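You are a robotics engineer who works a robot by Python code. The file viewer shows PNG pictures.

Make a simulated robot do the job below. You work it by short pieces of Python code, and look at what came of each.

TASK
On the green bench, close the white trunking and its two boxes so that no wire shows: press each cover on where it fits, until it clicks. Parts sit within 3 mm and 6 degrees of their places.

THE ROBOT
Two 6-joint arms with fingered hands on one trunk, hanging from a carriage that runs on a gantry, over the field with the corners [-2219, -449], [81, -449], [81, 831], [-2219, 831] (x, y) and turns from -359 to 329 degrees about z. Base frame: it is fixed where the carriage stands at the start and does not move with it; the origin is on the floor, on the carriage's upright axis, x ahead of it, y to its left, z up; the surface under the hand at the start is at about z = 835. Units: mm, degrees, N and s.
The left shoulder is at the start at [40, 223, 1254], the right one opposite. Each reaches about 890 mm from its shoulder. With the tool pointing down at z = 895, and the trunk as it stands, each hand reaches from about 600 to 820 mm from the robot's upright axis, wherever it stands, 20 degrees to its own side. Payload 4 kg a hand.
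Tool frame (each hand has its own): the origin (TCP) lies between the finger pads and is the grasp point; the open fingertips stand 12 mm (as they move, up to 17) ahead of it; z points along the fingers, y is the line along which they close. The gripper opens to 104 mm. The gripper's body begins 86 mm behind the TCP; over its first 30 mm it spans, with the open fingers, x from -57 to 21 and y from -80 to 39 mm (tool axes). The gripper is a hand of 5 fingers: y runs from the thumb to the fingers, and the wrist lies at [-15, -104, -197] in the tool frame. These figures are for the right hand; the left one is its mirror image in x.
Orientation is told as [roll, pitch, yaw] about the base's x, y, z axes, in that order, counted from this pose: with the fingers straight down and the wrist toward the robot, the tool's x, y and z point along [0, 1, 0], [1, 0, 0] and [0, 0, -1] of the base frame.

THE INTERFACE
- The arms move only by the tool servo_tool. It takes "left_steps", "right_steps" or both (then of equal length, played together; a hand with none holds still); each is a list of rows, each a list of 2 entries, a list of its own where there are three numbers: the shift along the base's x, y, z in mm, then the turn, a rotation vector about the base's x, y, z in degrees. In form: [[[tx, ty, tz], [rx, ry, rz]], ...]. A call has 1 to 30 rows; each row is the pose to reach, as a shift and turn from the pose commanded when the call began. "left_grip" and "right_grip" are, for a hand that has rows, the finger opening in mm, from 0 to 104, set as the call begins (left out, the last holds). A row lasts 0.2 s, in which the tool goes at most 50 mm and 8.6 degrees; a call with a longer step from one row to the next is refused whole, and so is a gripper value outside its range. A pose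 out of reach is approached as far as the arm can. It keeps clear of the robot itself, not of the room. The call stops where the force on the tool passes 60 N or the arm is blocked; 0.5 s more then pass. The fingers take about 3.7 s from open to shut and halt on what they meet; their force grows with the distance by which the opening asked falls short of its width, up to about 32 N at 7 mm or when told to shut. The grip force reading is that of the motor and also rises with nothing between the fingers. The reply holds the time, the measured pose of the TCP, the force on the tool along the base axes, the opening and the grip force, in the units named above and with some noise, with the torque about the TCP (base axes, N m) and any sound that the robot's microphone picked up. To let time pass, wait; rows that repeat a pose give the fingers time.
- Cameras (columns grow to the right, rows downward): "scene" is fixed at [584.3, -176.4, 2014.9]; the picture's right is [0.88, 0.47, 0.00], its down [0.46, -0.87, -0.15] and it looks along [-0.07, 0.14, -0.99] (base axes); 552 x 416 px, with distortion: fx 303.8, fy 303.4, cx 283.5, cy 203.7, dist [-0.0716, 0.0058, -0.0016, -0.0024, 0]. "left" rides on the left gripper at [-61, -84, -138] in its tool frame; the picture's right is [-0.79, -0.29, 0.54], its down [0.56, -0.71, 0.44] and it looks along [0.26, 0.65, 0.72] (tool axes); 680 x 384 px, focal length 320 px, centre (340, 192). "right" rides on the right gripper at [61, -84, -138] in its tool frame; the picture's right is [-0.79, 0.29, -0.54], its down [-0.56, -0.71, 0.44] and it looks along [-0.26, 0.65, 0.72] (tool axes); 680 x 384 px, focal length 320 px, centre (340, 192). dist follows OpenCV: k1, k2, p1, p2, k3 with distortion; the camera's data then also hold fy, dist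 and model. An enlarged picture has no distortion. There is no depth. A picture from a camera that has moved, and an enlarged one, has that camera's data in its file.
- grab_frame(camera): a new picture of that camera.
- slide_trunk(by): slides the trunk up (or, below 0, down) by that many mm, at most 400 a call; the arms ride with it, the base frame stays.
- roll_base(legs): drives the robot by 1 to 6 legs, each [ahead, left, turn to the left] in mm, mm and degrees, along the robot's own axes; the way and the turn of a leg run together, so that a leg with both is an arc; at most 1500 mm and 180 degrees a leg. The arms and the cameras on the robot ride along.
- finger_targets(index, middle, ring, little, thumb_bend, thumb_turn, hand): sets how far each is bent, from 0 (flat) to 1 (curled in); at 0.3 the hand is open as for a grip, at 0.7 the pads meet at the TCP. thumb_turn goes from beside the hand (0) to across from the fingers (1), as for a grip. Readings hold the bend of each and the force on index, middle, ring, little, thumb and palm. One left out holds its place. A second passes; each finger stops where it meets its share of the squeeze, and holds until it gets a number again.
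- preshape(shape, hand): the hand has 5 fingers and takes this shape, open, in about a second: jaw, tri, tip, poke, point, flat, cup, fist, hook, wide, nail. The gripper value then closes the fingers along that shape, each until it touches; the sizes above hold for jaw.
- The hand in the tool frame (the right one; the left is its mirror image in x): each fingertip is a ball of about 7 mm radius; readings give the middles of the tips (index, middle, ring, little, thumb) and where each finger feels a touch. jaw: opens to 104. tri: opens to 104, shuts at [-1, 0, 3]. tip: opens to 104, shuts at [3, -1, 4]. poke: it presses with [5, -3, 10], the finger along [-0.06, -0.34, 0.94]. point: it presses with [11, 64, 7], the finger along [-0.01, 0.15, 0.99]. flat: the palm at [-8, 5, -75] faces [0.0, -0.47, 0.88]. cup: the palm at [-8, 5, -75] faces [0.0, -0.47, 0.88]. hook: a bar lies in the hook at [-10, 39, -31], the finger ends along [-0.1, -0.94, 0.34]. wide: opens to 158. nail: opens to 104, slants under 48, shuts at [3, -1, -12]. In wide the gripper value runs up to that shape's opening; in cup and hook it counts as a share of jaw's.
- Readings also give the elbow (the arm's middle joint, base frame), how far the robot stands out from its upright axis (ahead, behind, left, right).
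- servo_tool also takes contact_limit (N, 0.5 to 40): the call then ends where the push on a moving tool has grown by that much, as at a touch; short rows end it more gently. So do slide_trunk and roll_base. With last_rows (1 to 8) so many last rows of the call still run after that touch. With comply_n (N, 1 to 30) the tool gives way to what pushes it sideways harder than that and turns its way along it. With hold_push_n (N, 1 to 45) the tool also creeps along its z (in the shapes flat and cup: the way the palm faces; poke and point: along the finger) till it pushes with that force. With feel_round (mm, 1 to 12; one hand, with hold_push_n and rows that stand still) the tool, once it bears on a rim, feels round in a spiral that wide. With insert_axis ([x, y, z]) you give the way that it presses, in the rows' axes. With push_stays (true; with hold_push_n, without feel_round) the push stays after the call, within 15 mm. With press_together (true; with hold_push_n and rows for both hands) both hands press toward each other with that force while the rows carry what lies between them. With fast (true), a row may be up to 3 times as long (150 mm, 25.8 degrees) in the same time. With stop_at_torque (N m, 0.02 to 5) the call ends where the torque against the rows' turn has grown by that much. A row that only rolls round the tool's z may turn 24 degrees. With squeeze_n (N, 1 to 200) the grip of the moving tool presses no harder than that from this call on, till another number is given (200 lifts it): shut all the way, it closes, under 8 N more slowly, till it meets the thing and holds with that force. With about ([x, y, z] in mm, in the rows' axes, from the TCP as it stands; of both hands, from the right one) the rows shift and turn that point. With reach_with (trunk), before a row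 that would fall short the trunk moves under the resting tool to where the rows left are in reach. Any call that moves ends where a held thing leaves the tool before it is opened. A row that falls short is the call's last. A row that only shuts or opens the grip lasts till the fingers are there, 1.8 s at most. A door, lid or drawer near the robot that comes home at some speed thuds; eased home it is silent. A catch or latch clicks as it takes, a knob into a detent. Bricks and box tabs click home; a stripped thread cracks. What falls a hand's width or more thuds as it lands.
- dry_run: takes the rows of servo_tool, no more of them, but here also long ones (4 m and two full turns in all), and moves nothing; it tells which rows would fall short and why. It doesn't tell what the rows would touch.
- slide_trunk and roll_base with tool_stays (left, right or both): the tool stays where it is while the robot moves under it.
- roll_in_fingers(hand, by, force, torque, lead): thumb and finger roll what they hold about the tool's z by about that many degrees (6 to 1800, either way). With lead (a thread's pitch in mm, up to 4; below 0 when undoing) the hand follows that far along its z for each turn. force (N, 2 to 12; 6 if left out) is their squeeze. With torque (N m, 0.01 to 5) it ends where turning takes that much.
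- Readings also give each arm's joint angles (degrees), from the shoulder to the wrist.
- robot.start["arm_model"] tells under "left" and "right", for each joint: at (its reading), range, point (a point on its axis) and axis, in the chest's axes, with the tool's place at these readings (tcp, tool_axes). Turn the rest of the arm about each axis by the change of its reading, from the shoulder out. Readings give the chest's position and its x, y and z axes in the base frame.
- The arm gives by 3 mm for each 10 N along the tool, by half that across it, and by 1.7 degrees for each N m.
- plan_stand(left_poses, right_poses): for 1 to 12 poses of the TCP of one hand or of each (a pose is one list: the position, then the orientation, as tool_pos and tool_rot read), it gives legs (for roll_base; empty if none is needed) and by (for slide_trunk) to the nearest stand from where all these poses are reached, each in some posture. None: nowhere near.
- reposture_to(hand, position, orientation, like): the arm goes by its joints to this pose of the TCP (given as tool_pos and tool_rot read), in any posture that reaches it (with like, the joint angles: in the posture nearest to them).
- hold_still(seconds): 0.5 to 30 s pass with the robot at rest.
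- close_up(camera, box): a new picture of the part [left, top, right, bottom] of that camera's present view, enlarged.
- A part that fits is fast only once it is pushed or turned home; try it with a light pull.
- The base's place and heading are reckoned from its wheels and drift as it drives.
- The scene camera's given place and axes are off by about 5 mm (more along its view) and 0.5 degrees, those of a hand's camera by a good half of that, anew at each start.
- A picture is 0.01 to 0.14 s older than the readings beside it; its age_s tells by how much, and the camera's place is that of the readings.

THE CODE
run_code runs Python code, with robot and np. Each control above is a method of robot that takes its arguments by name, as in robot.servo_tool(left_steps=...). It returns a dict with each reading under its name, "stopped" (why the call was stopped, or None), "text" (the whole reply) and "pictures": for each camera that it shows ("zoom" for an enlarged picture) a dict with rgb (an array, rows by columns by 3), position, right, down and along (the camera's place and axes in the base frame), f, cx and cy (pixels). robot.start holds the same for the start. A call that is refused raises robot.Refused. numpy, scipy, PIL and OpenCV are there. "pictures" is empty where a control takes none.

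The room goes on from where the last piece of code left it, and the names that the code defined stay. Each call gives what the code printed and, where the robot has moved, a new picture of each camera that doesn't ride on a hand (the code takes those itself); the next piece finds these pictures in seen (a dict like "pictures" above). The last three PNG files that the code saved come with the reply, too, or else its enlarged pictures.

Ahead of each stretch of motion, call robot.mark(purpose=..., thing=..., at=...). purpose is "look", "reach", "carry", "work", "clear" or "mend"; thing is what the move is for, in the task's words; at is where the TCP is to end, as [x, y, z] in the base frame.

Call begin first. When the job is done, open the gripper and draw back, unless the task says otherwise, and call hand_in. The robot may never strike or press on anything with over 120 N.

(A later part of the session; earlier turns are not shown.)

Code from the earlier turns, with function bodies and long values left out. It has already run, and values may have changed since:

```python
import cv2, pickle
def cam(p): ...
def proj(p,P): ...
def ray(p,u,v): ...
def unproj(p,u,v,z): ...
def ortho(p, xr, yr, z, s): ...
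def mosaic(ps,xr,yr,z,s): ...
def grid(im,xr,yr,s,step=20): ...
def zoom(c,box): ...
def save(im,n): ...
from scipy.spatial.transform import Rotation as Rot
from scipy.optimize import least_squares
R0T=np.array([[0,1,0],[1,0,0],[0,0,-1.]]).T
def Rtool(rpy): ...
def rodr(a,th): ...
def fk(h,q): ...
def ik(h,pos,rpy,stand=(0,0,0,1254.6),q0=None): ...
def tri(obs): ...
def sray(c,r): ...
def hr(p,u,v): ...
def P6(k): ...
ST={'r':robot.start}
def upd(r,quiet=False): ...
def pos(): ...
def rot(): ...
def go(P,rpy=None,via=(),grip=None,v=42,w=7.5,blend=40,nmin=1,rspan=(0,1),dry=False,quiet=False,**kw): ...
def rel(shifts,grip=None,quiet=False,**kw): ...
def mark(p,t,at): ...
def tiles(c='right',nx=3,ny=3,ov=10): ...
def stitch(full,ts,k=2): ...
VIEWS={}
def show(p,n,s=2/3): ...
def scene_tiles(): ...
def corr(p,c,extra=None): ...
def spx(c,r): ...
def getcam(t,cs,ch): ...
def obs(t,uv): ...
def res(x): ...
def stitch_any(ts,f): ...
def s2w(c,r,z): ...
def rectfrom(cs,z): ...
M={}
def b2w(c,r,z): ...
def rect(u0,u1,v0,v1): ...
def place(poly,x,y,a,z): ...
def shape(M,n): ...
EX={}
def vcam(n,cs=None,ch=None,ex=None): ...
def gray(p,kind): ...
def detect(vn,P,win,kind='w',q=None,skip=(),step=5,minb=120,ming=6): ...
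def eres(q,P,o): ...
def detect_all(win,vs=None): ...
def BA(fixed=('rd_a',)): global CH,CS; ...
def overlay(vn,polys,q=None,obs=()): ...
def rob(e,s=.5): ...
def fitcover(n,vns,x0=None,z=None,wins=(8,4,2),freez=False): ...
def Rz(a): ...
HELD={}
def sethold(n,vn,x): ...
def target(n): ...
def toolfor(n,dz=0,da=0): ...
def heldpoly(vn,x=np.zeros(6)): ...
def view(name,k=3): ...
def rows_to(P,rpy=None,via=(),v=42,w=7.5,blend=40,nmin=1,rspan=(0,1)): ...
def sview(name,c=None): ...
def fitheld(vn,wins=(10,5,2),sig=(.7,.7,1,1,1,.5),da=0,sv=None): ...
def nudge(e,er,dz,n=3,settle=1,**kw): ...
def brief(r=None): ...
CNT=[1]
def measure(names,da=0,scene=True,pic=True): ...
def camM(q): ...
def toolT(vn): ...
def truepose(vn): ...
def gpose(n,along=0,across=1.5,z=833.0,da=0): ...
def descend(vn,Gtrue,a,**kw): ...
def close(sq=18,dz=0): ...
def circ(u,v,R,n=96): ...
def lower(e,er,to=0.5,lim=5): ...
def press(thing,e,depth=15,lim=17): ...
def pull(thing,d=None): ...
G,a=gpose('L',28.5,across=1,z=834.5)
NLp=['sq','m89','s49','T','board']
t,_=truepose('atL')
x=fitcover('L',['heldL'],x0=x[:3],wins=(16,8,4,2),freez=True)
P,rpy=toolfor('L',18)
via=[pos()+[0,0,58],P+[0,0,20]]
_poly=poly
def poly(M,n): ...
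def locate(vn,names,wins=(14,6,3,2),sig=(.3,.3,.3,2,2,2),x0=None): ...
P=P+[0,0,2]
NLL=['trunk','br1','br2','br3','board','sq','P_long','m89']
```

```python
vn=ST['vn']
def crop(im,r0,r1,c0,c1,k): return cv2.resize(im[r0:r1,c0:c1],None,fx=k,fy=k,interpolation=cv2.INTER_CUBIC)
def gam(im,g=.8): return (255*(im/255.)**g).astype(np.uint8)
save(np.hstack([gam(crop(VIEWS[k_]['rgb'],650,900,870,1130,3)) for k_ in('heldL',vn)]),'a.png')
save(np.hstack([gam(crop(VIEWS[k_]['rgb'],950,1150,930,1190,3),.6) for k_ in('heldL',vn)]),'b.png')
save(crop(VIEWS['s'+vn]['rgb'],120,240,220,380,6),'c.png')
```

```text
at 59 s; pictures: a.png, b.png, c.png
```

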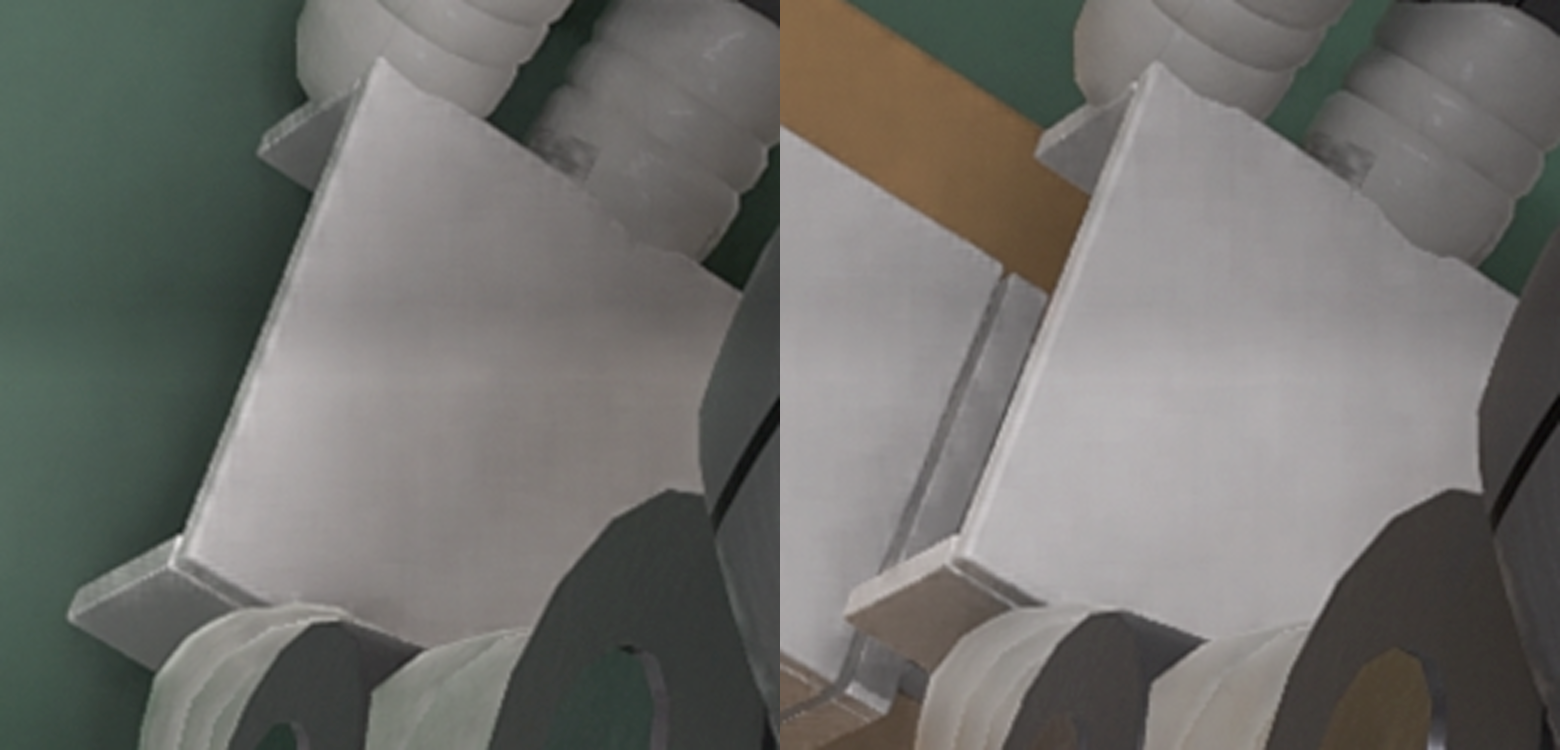

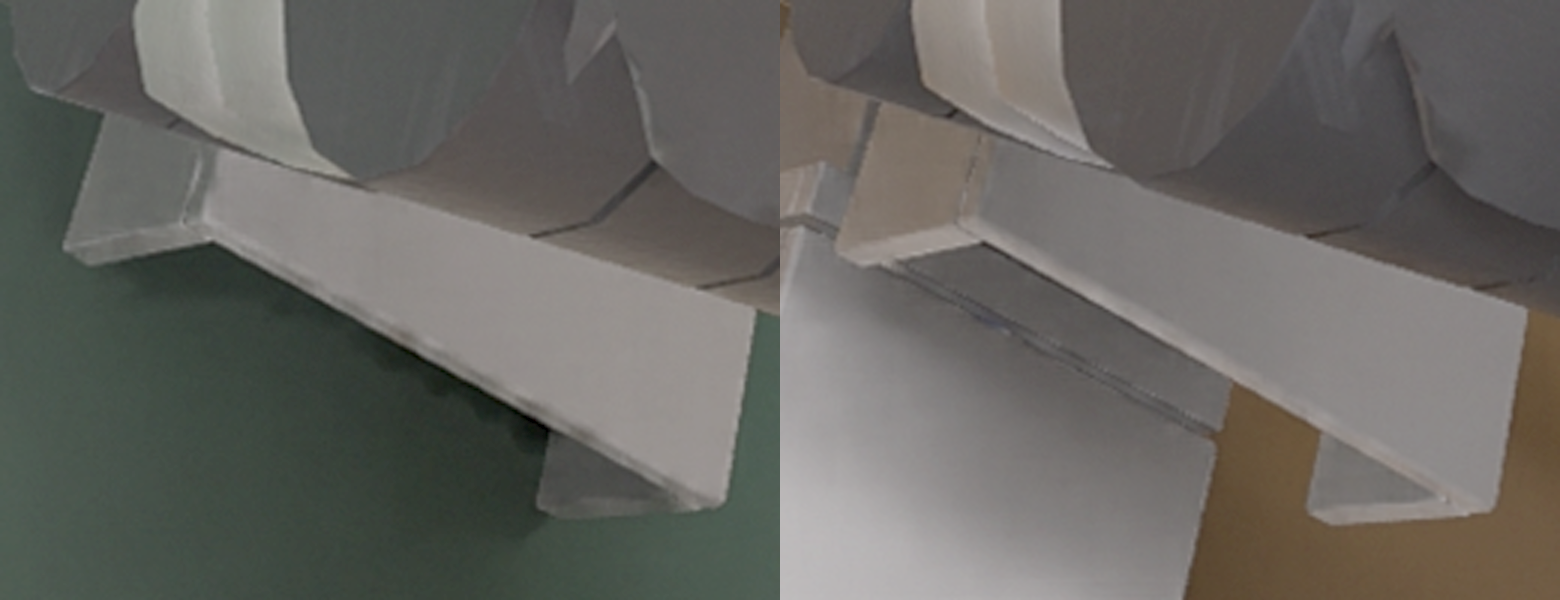

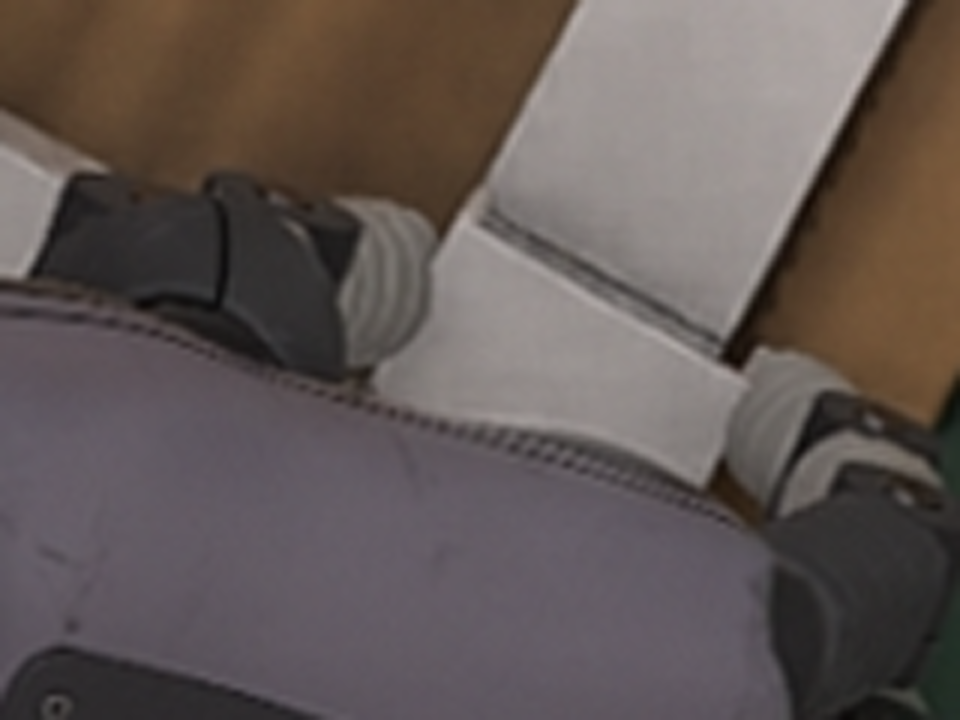

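```python
h=M['Wf']/2;A=M['A']
def cpx(uv,r0,c0,k): return np.array([c0+(uv[0]+.5)/k-.5,r0+(uv[1]+.5)/k-.5])
pa=[((382,58),(376,61)),((258,154),(256,156)),((68,616),(64,613))];pb=[((63,248),(55,249)),((537,503),(528,511)),((725,503),(716,511))]
U0=np.array([cpx(a_,650,870,3) for a_,b_ in pa]+[cpx(a_,950,930,3) for a_,b_ in pb]);U1=np.array([cpx(b_,650,870,3) for a_,b_ in pa]+[cpx(b_,950,930,3) for a_,b_ in pb])
def LP(H): return np.array([(h,A,0),(h-2,A,-H),(-h,A,-H),(-A,h,-H),(-A,-h+2,-H),(-A,-h,0)])
x=fitcover('L',['heldL'],x0=x[:3],wins=(4,2))
s_=least_squares(lambda y:(proj(vcam('heldL'),LP(y[3])@Rz(y[2]).T+[y[0],y[1],M['zf']])-U0).ravel(),[*x[:3],14]);print(s_.x,s_.fun)
HF=s_.x[3];xm=np.r_[(x[:3]+s_.x[:3])/2,M['zf']]
sethold('L','heldL',xm)
def hp(vn,P,y):
    _,Rc,c=heldpoly(vn,y);return proj(vcam(vn),P@Rc.T+c)
off=hp('heldL',LP(HF),np.zeros(6))-U0
s_=least_squares(lambda y:np.r_[(hp(vn,LP(HF),y)-off-U1).ravel()/.4,y/[1,1,1,.5,.5,.5]],np.zeros(6));print(s_.x,s_.fun)
HELD['R']=HELD['R']@Rot.from_rotvec(s_.x[:3],degrees=True).as_matrix();HELD['t']=HELD['t']+s_.x[3:]
def herr(vn,da=0):
    _,Rc,c=heldpoly(vn);tc,ta=target(HELD['n']);er=Rot.from_matrix(Rc@Rz(ta+da).T).as_rotvec(degrees=True);print('cover minus target',c-tc,'rot',er);return c-tc,er
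e,er=herr(vn)
def big(vn,polys,r0,r1,c0,c1,k):
    im=crop(VIEWS[vn]['rgb'],r0,r1,c0,c1,k);q=vcam(vn)
    for P in polys: cv2.polylines(im,[np.round(((proj(q,P)-[c0,r0]+.5)*k-.5)*16).astype(np.int32)],True,(255,0,0),1,cv2.LINE_AA,4)
    return im
save(big('s'+vn,[heldpoly(vn)[0]],120,240,220,380,6),'c.png')
```

```text
L [ 654.54 -456.35  -37.17  836.17] n 49 inl 40 med 0.17
[ 654.44 -456.46  -37.41   13.71] [-0.02 -1.67  0.72  0.77  0.33  1.65  0.37  0.03 -0.14 -1.48 -1.31  0.78]
in tool [-27.9   -0.35  -2.09]
[-0.14  0.4  -0.62  0.15 -0.36  0.19] [ 2.75 -0.71 -0.5   0.89 -1.7   1.42 -1.14 -0.28  0.4  -0.1   0.47 -1.15 -0.14  0.4  -0.62  0.3  -0.72  0.39]
cover minus target [ 2.72 -1.99 18.4 ] rot [-0.33 -0.32 -0.55]
at 59 s; pictures: c.png
```

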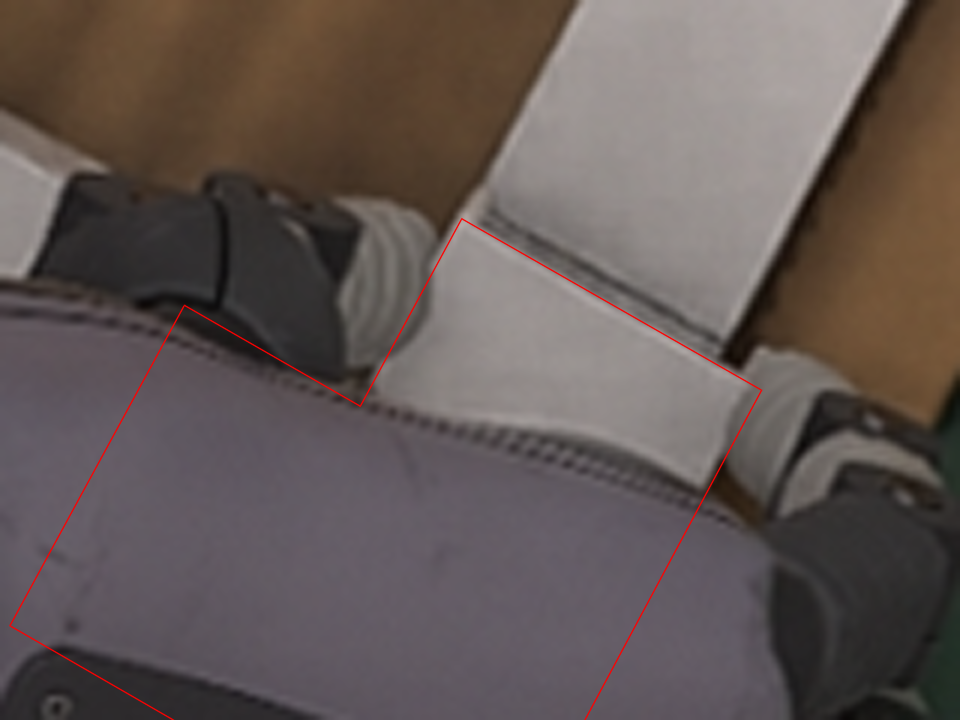

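```python
def ab(vn=None):
    vn=vn or ST['vn'];return [float(a_) for a_ in heldpoly(vn)[2]-toolT(vn)[1]]
def measure0(names,da=0):
    CNT[0]+=1;vn='h%d'%CNT[0];view(vn);locate(vn,names);ST['vn']=vn;sview('s'+vn,target(HELD['n'])[0])
    save(big(vn,[heldpoly(vn)[0]],600,1152,750,1300,2),'a.png');save(big('s'+vn,[heldpoly(vn)[0]],100,300,180,420,4),'c.png')
    return herr(vn,da)
nudge(e,er*[.6,.6,.9],13,quiet=True,contact_limit=5,about=ab());brief()
e,er=measure0(NLL)
```

```text
t: 60.3
right_tool_pos: [553.3, -501.5, 866.9]
right_tool_rot: [-0.3, -0.7, 0.4]
right_wrist_force: [0.1, 1.0, 0.6]
right_wrist_torque: [-0.03, 0.01, 0.0]
right_opening: 28.9
right_grasp_force: 18.1
right_finger forces: [8.3, 8.6, 0.1, 0.1, 16.6, 0.0]
right_touch: [[8.4, 17.9, 4.1], [-10.0, 17.0, 4.3], -, -, [0.2, -18.4, 2.9]]
h14 ex [-0.01 -0.01 -0.05  0.7   0.18  0.32] n 396 inl 380 med 0.13 true [ 553.63 -501.34  868.26] [-0.17 -0.75  0.46]
cover minus target [ 0.23  0.3  13.43] rot [-0.35 -0.33 -0.06]
at 60 s; pictures: scene, a.png, c.png
```

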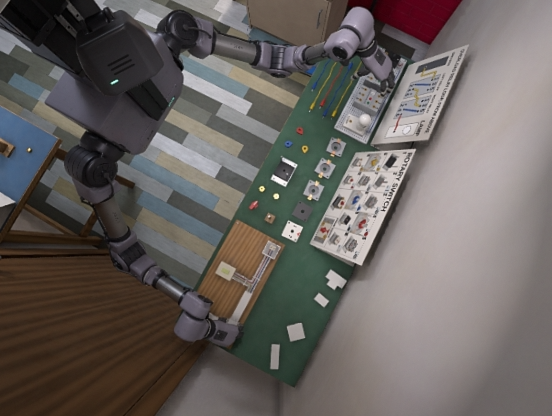

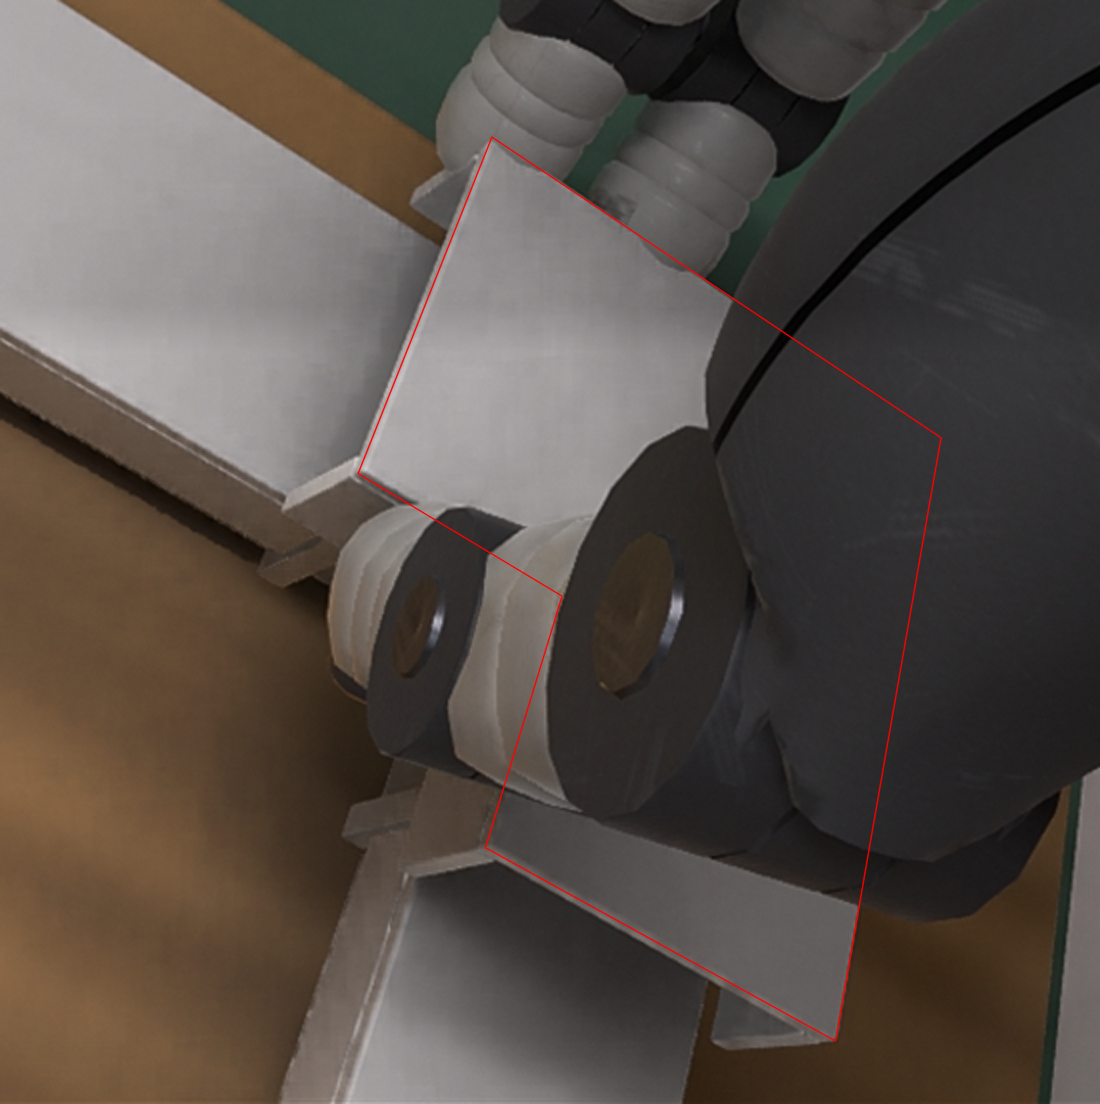

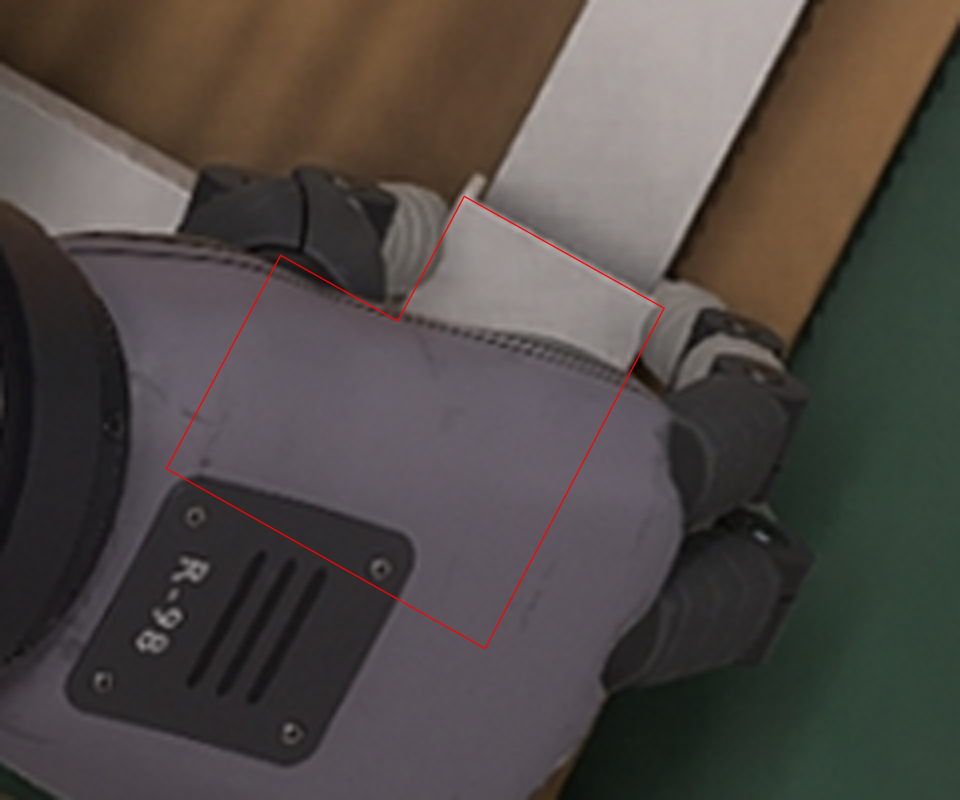

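```python
lower(e*[.8,.8,1],er*[.3,.3,0],to=3,lim=4)
e,er=measure0(NLL)
```

```text
t: 61.7
right_tool_pos: [552.7, -501.5, 858.2]
right_tool_rot: [0.1, -0.6, 0.7]
right_wrist_force: [2.4, -0.7, 0.4]
right_wrist_torque: [-0.01, -0.02, 0.02]
right_opening: 28.9
right_grasp_force: 18.0
right_finger forces: [9.1, 9.5, 0.0, 0.0, 16.3, 0.0]
right_touch: [[7.2, 17.7, 4.3], [-9.7, 17.6, 3.5], -, -, [0.5, -17.4, 3.2]]
h15 ex [ 0.   -0.11 -0.02  1.45 -0.48  0.44] n 402 inl 400 med 0.13 true [ 553.16 -501.52  858.46] [ 0.1  -0.81  0.74]
cover minus target [-0.1   0.12  3.5 ] rot [-0.08 -0.39  0.22]
at 62 s; pictures: scene, a.png, c.png
```

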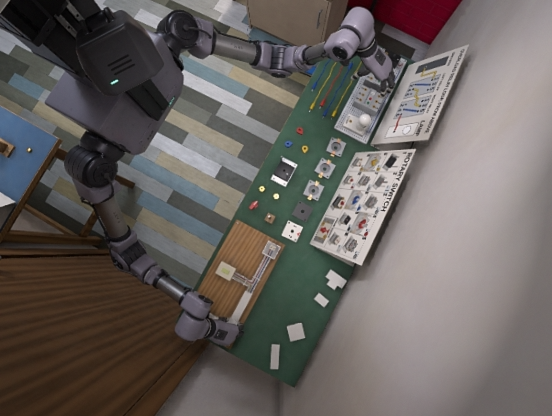

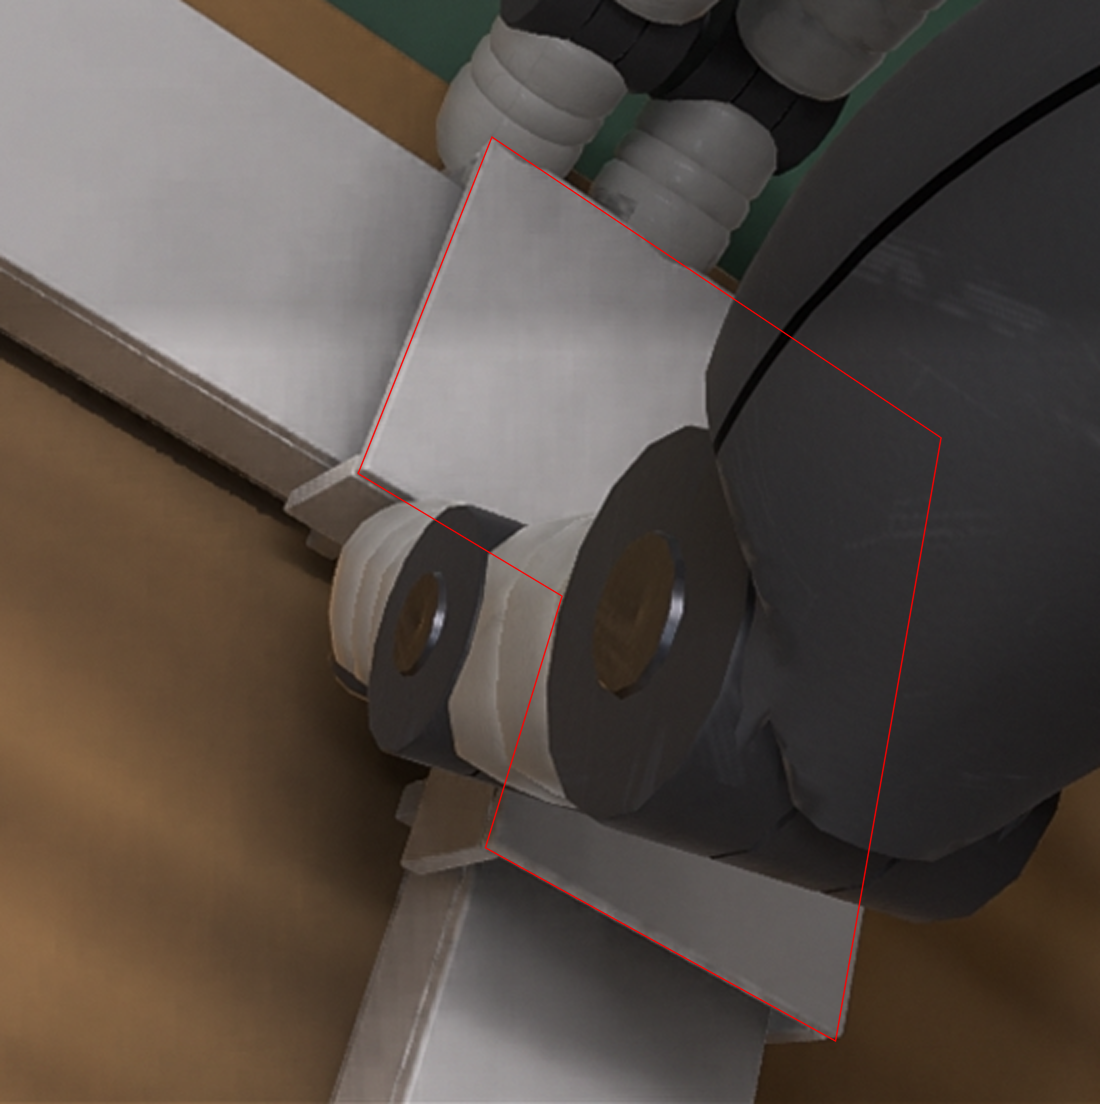

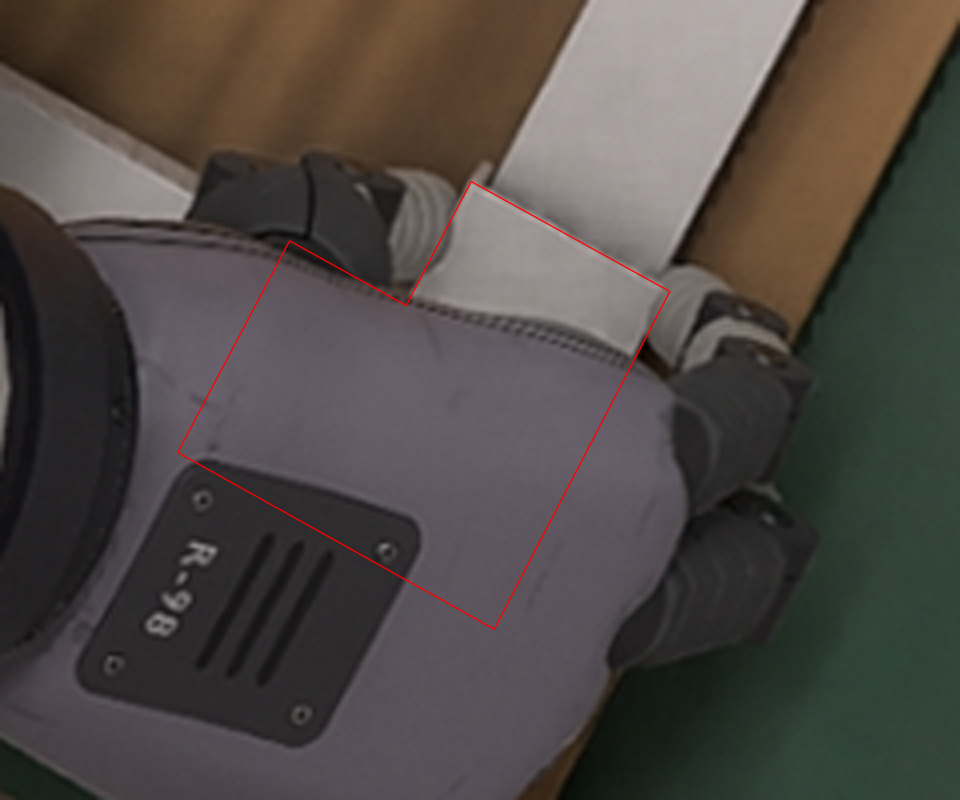

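```python
press('elbow cover',np.array([-.8,.2,3.5]))
e,er=measure0(NLL)
```

```text
t: 63.9
right_tool_pos: [556.9, -502.6, 853.8]
right_tool_rot: [-0.2, -1.1, 0.9]
right_wrist_force: [1.1, -0.3, 3.1]
right_wrist_torque: [-0.03, -0.01, 0.0]
right_opening: 29.2
right_grasp_force: 17.4
right_finger forces: [8.4, 8.5, 0.0, 0.0, 16.6, 0.0]
right_touch: [[7.3, 16.3, 4.7], [-10.2, 15.6, 3.9], -, -, [-0.2, -18.7, 3.5]]
heard: snap
stopped in row 8 (right hand): the force on the tool changed by as much as was asked; the commanded pose now lies on the row's line, as far along as the tool got
h16 ex [ 0.02 -0.04 -0.09  0.48 -0.46 -0.26] n 393 inl 371 med 0.14 true [ 554.84 -502.22  853.44] [-0.15 -1.14  0.87]
cover minus target [ 1.63 -0.59 -1.4 ] rot [-0.33 -0.72  0.34]
at 64 s; pictures: scene, a.png, c.png
```

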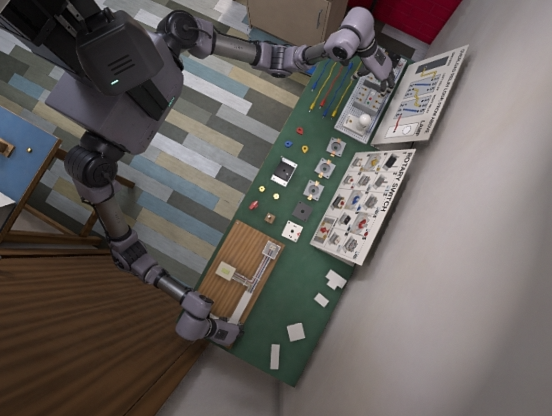

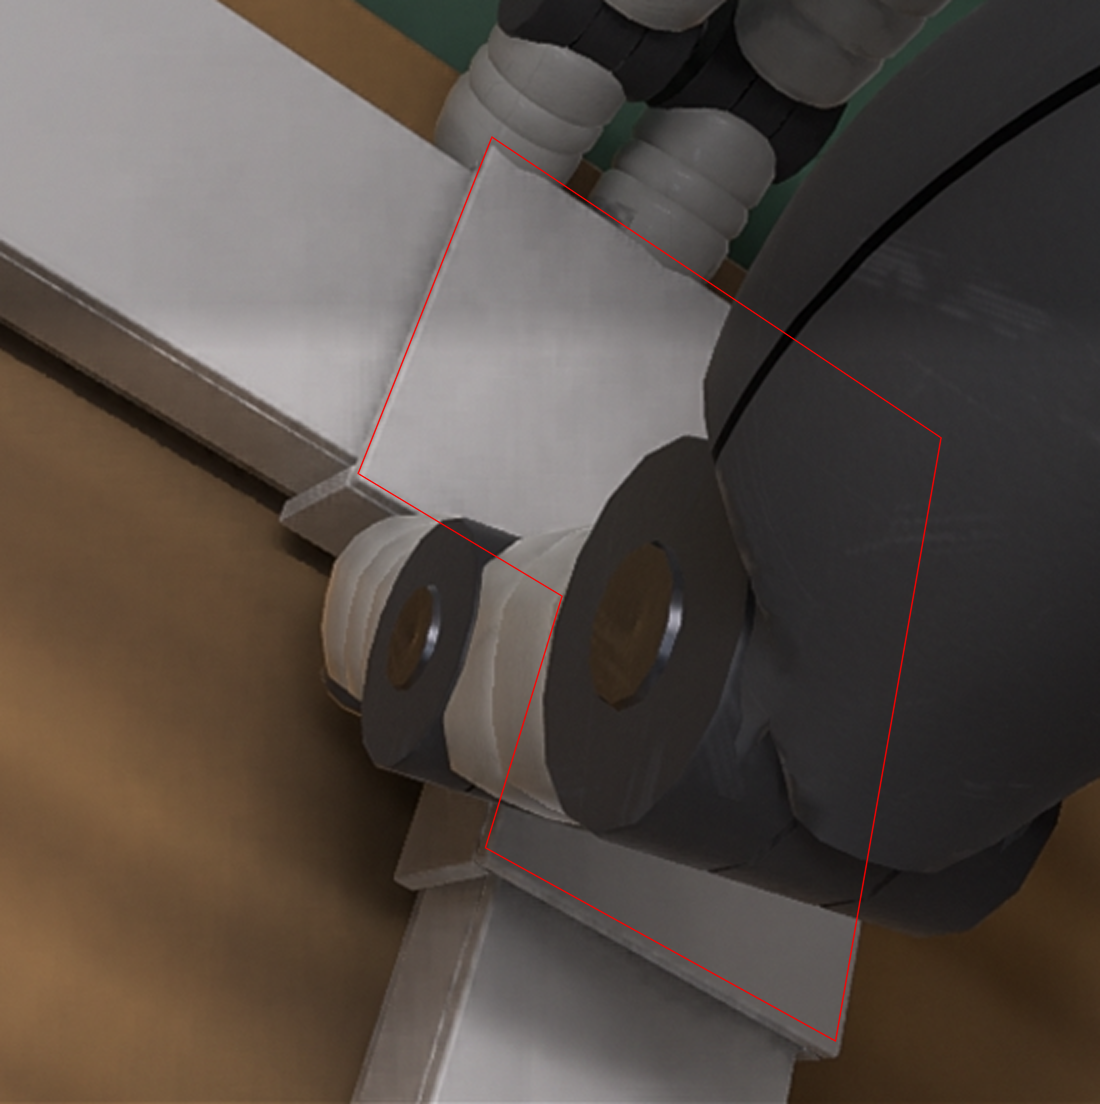

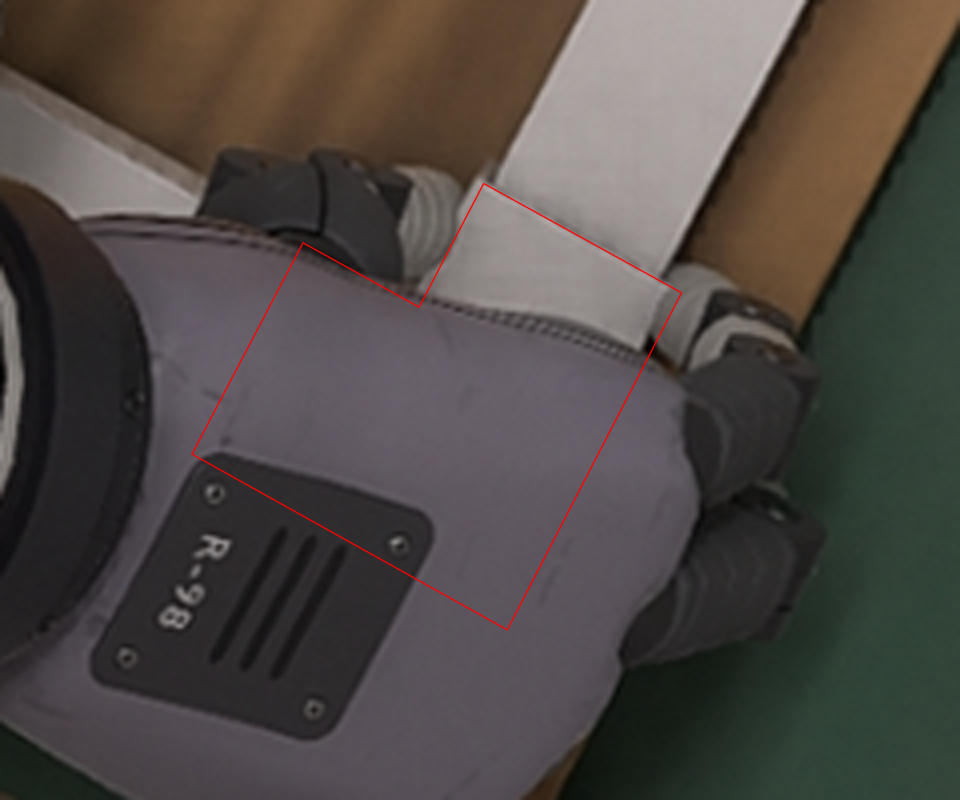

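```python
f=pull('elbow cover')
def leanrpy(a,lean):
    R=Rtool([0,0,a])@Rot.from_rotvec([0,-lean,0],degrees=True).as_matrix()
    return Rot.from_matrix(R@R0T.T).as_euler('xyz',degrees=True)
print(leanrpy(78,6),Rtool(leanrpy(78,6))[:,2])
PB={'m89_pick':([753,-545,832],[0,0,26]),'m89_put':([553,-270,853],[0,0,2]),'s49_pick':([807,-276,833],leanrpy(79,6)),'s49_put':([491,-348,853],leanrpy(92,6)),
'T_pick':([797,-175,834],leanrpy(82,4)),'T_put':([553,-320,855],leanrpy(1,4)),'sq_pick':([781,-427,832],[0,0,42]),'sq_put':([553,-198,868],[0,0,2])}
def score(st):
    out={}
    for k_,(p,r_) in PB.items():
        q,e1,pts,mg=ik('right',p,r_,st,q0=[20,30,0,80,20,-70,-r_[2]*.7])
        if e1>.5: out[k_]=None;continue
        q2,e2,pts2,mg2=ik('right',np.r_[p[:2],900],r_,st,q0=q)
        out[k_]=None if e2>.5 else (round(min(mg,mg2)),round(min(pts[3][1],pts2[3][1])),round(q[3]))
    return out
for hd in(12,16,20,24):
  for y in(-20,-50,-80):
    for z in(1255,1290):
        o=score((78,y,hd,z));bad=[k_ for k_ in o if o[k_] is None];g=[v_ for v_ in o.values() if v_]
        print(hd,y,z,bad,'mg',min(a_[0] for a_ in g),'elb y',min(a_[1] for a_ in g),'min elbow',min(a_[2] for a_ in g))
```

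```text
t: 64.7
right_tool_pos: [554.7, -502.9, 853.4]
right_tool_rot: [0.2, -0.6, 0.8]
right_wrist_force: [5.5, -1.0, -3.7]
right_mean force: [5.22, -1.33, -3.49]
right_wrist_torque: [-0.04, -0.09, 0.0]
right_opening: 28.7
right_grasp_force: 18.0
right_finger forces: [9.7, 9.9, 0.1, 0.0, 14.5, 0.1]
right_touch: [[7.6, 18.0, 3.8], [-10.9, 17.2, 3.9], -, -, [0.1, -16.6, 2.7]]
[-6.  0. 78.] [ 0.1  -0.02 -0.99]
12 -20 1255 ['s49_pick', 's49_put'] mg 11 elb y -443 min elbow 23
12 -20 1290 ['m89_pick', 's49_pick', 's49_put', 'T_pick', 'sq_pick'] mg 15 elb y -418 min elbow 122
12 -50 1255 ['s49_pick', 's49_put'] mg 9 elb y -472 min elbow 32
12 -50 1290 ['s49_pick', 'T_pick'] mg 10 elb y -580 min elbow 32
12 -80 1255 ['s49_put'] mg 0 elb y -498 min elbow 26
12 -80 1290 ['s49_pick', 'T_pick'] mg 2 elb y -612 min elbow 47
16 -20 1255 ['s49_put', 'T_put'] mg 8 elb y -459 min elbow 31
16 -20 1290 ['m89_pick', 's49_pick', 's49_put'] mg 12 elb y -487 min elbow 31
16 -50 1255 ['s49_put'] mg 8 elb y -493 min elbow 39
16 -50 1290 ['s49_pick', 's49_put'] mg 13 elb y -481 min elbow 33
16 -80 1255 ['s49_put'] mg 6 elb y -523 min elbow 43
16 -80 1290 ['s49_put'] mg 7 elb y -510 min elbow 27
20 -20 1255 ['m89_put', 's49_put', 'T_put'] mg 7 elb y -480 min elbow 44
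20 -20 1290 ['s49_put', 'T_put'] mg 10 elb y -474 min elbow 28
20 -50 1255 ['s49_put', 'T_put'] mg 5 elb y -517 min elbow 49
20 -50 1290 ['s49_put'] mg 10 elb y -515 min elbow 38
20 -80 1255 ['s49_put'] mg 5 elb y -549 min elbow 52
20 -80 1290 ['s49_put'] mg 10 elb y -535 min elbow 43
24 -20 1255 ['m89_put', 's49_put', 'T_put'] mg 4 elb y -498 min elbow 50
24 -20 1290 ['m89_put', 's49_put', 'T_put'] mg 9 elb y -482 min elbow 38
24 -50 1255 ['m89_put', 's49_put', 'T_put'] mg 6 elb y -536 min elbow 57
24 -50 1290 ['s49_put', 'T_put'] mg 8 elb y -522 min elbow 48
24 -80 1255 ['s49_put', 'T_put'] mg 3 elb y -570 min elbow 59
24 -80 1290 ['s49_put'] mg 8 elb y -556 min elbow 52
at 65 s; pictures: scene
```

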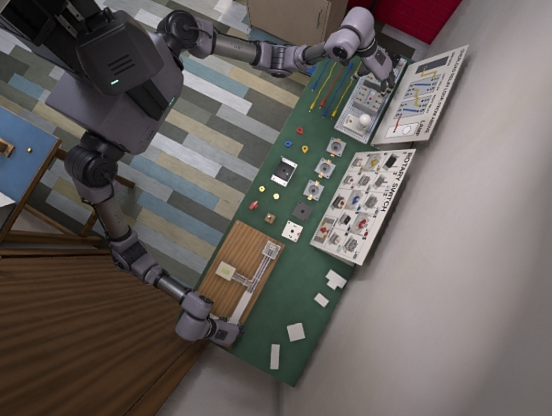

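```python
for st in [(78,-50,14),(78,-65,15),(78,-60,12),(78,-60,10)]:
    for z in(1180,1220,1255,1300,1340):
        print(st,z,score((*st,z)))
```

```text
(78, -50, 14) 1180 {'m89_pick': (38, -498, 62), 'm89_put': (3, -345, 137), 's49_pick': (16, -322, 51), 's49_put': None, 'T_pick': (15, -261, 55), 'T_put': (1, -480, 138), 'sq_pick': (28, -432, 64), 'sq_put': (6, -168, 133)}
(78, -50, 14) 1220 {'m89_pick': (42, -491, 57), 'm89_put': (6, -343, 133), 's49_pick': (20, -320, 43), 's49_put': None, 'T_pick': (19, -260, 48), 'T_put': (5, -451, 133), 'sq_pick': (32, -427, 59), 'sq_put': (11, -181, 130)}
(78, -50, 14) 1255 {'m89_pick': (45, -482, 49), 'm89_put': (10, -339, 128), 's49_pick': (25, -316, 30), 's49_put': None, 'T_pick': (23, -259, 40), 'T_put': (9, -430, 129), 'sq_pick': (36, -421, 53), 'sq_put': (12, -192, 127)}
(78, -50, 14) 1300 {'m89_pick': (31, -467, 33), 'm89_put': (15, -333, 122), 's49_pick': None, 's49_put': None, 'T_pick': None, 'T_put': (15, -407, 122), 'sq_pick': (37, -410, 39), 'sq_put': (13, -205, 121)}
(78, -50, 14) 1340 {'m89_pick': None, 'm89_put': (21, -327, 116), 's49_pick': None, 's49_put': (26, -582, 112), 'T_pick': None, 'T_put': (21, -389, 116), 'sq_pick': None, 'sq_put': (14, -214, 115)}
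(78, -65, 15) 1180 {'m89_pick': (40, -519, 67), 'm89_put': (3, -330, 137), 's49_pick': (16, -332, 54), 's49_put': None, 'T_pick': (15, -268, 57), 'T_put': (1, -457, 138), 'sq_pick': (28, -447, 68), 'sq_put': (7, -164, 133)}
(78, -65, 15) 1220 {'m89_pick': (43, -512, 62), 'm89_put': (6, -330, 133), 's49_pick': (20, -330, 47), 's49_put': None, 'T_pick': (19, -268, 51), 'T_put': (5, -437, 134), 'sq_pick': (33, -442, 63), 'sq_put': (8, -178, 130)}
(78, -65, 15) 1255 {'m89_pick': (46, -502, 56), 'm89_put': (10, -330, 129), 's49_pick': (24, -326, 38), 's49_put': None, 'T_pick': (23, -267, 43), 'T_put': (9, -421, 129), 'sq_pick': (36, -436, 57), 'sq_put': (9, -190, 126)}
(78, -65, 15) 1300 {'m89_pick': (42, -487, 44), 'm89_put': (15, -328, 122), 's49_pick': None, 's49_put': None, 'T_pick': None, 'T_put': (15, -403, 123), 'sq_pick': (41, -425, 46), 'sq_put': (10, -205, 121)}
(78, -65, 15) 1340 {'m89_pick': None, 'm89_put': (21, -325, 116), 's49_pick': None, 's49_put': (24, -595, 114), 'T_pick': None, 'T_put': (21, -389, 116), 'sq_pick': (18, -412, 20), 'sq_put': (12, -216, 115)}
(78, -60, 12) 1180 {'m89_pick': (35, -495, 62), 'm89_put': (4, -296, 135), 's49_pick': (17, -321, 47), 's49_put': None, 'T_pick': (16, -260, 50), 'T_put': (4, -396, 136), 'sq_pick': (27, -427, 63), 'sq_put': (4, -145, 131)}
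(78, -60, 12) 1220 {'m89_pick': (39, -489, 57), 'm89_put': (9, -299, 131), 's49_pick': (21, -319, 38), 's49_put': None, 'T_pick': (20, -260, 43), 'T_put': (8, -388, 132), 'sq_pick': (31, -423, 58), 'sq_put': (5, -159, 128)}
(78, -60, 12) 1255 {'m89_pick': (43, -481, 50), 'm89_put': (12, -299, 127), 's49_pick': None, 's49_put': None, 'T_pick': (25, -259, 32), 'T_put': (11, -379, 127), 'sq_pick': (35, -417, 51), 'sq_put': (6, -171, 124)}
(78, -60, 12) 1300 {'m89_pick': (32, -468, 34), 'm89_put': (17, -299, 121), 's49_pick': None, 's49_put': (21, -599, 117), 'T_pick': None, 'T_put': (17, -368, 121), 'sq_pick': (35, -408, 37), 'sq_put': (7, -185, 119)}
(78, -60, 12) 1340 {'m89_pick': None, 'm89_put': (22, -299, 114), 's49_pick': None, 's49_put': (26, -570, 112), 'T_pick': None, 'T_put': (22, -359, 115), 'sq_pick': None, 'sq_put': (9, -197, 113)}
(78, -60, 10) 1180 {'m89_pick': (33, -484, 60), 'm89_put': (4, -272, 133), 's49_pick': (18, -316, 41), 's49_put': None, 'T_pick': (17, -257, 45), 'T_put': (6, -358, 134), 'sq_pick': (26, -417, 60), 'sq_put': (0, -132, 129)}
(78, -60, 10) 1220 {'m89_pick': (38, -478, 54), 'm89_put': (11, -276, 129), 's49_pick': (23, -314, 29), 's49_put': None, 'T_pick': (22, -257, 36), 'T_put': (10, -355, 130), 'sq_pick': (30, -413, 54), 'sq_put': (1, -145, 126)}
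(78, -60, 10) 1255 {'m89_pick': (42, -471, 46), 'm89_put': (14, -279, 125), 's49_pick': None, 's49_put': (18, -607, 122), 'T_pick': None, 'T_put': (13, -350, 126), 'sq_pick': (34, -408, 47), 'sq_put': (3, -157, 123)}
(78, -60, 10) 1300 {'m89_pick': (21, -459, 23), 'm89_put': (19, -281, 119), 's49_pick': None, 's49_put': (22, -581, 116), 'T_pick': None, 'T_put': (18, -344, 120), 'sq_pick': (27, -400, 29), 'sq_put': (5, -172, 117)}
(78, -60, 10) 1340 {'m89_pick': None, 'm89_put': (24, -282, 113), 's49_pick': None, 's49_put': (27, -550, 111), 'T_pick': None, 'T_put': (24, -338, 113), 'sq_pick': None, 'sq_put': (7, -185, 112)}
at 65 s; pictures: none, as the robot has not moved
```

```python
mark('clear','elbow cover',pos()+[3,-3,52])
rel([[1,0,-1],[1,0,-1],[1,0,4],[1,0,18],[2,-1,38],[3,-3,50]],grip=45,quiet=True);brief()
mark('reach','91 mm straight cover',[741,-410,905])
upd(robot.roll_base(legs=[[69.2,-63.5,13.8]]))
v=view('afterdrive');locate('afterdrive',['sq','m89','s49','T','board'],wins=(30,14,6,3,2),sig=(1,1,1,6,6,3))
sview('s6');save(overlay('s6',[poly(M,n) for n in['sq','m89','s49','T','P_L','P_rd']])[100:1050,50:1200],'b.png')
show(overlay('afterdrive',[poly(M,n) for n in ['sq','m89','s49','T','board']]),'a.png')
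```

```text
t: 66.4
right_tool_pos: [555.0, -504.8, 907.2]
right_tool_rot: [0.0, -0.3, 0.9]
right_wrist_force: [0.4, -0.4, -0.3]
right_wrist_torque: [0.03, 0.0, -0.01]
right_opening: 44.1
right_grasp_force: 0.0
right_finger forces: [0.0, 0.0, 0.0, 0.0, 0.0, 0.0]
t: 67.8
right_tool_pos: [736.4, -414.0, 907.4]
right_tool_rot: [0.1, -0.4, 14.7]
right_wrist_force: [0.4, 0.4, 0.4]
right_wrist_torque: [0.01, -0.02, -0.03]
right_opening: 44.2
right_grasp_force: 0.0
right_bend: [0.52, 0.53, 0.95, 0.96, 0.54, 1.0]
right_finger forces: [0.0, 0.1, 0.0, 0.1, 0.0, 0.0]
right_fingertips: [[8.1, 30.3, 3.6], [-9.1, 29.7, 4.3], [-25.9, -6.9, -56.2], [-42.5, -9.0, -62.0], [-0.5, -30.0, 3.4]]
right_joint angles: [18.2, 40.9, 0.0, 92.7, 40.9, -72.9, 1.0]
right_elbow: [327.1, -457.7, 1014.7]
robot x, y, heading: [74.2, -54.1, 13.6]
stands out: [669.0, 94.0, 487.0, 566.0]
chest position: [77.2, -56.0, 1254.6]
afterdrive ex [-0.11 -0.25 -0.1   0.74  0.99 -0.82] n 383 inl 374 med 0.13 true [ 736.45 -411.71  906.92] [-0.13 -0.63 14.62]
at 68 s; pictures: scene, b.png, a.png
```

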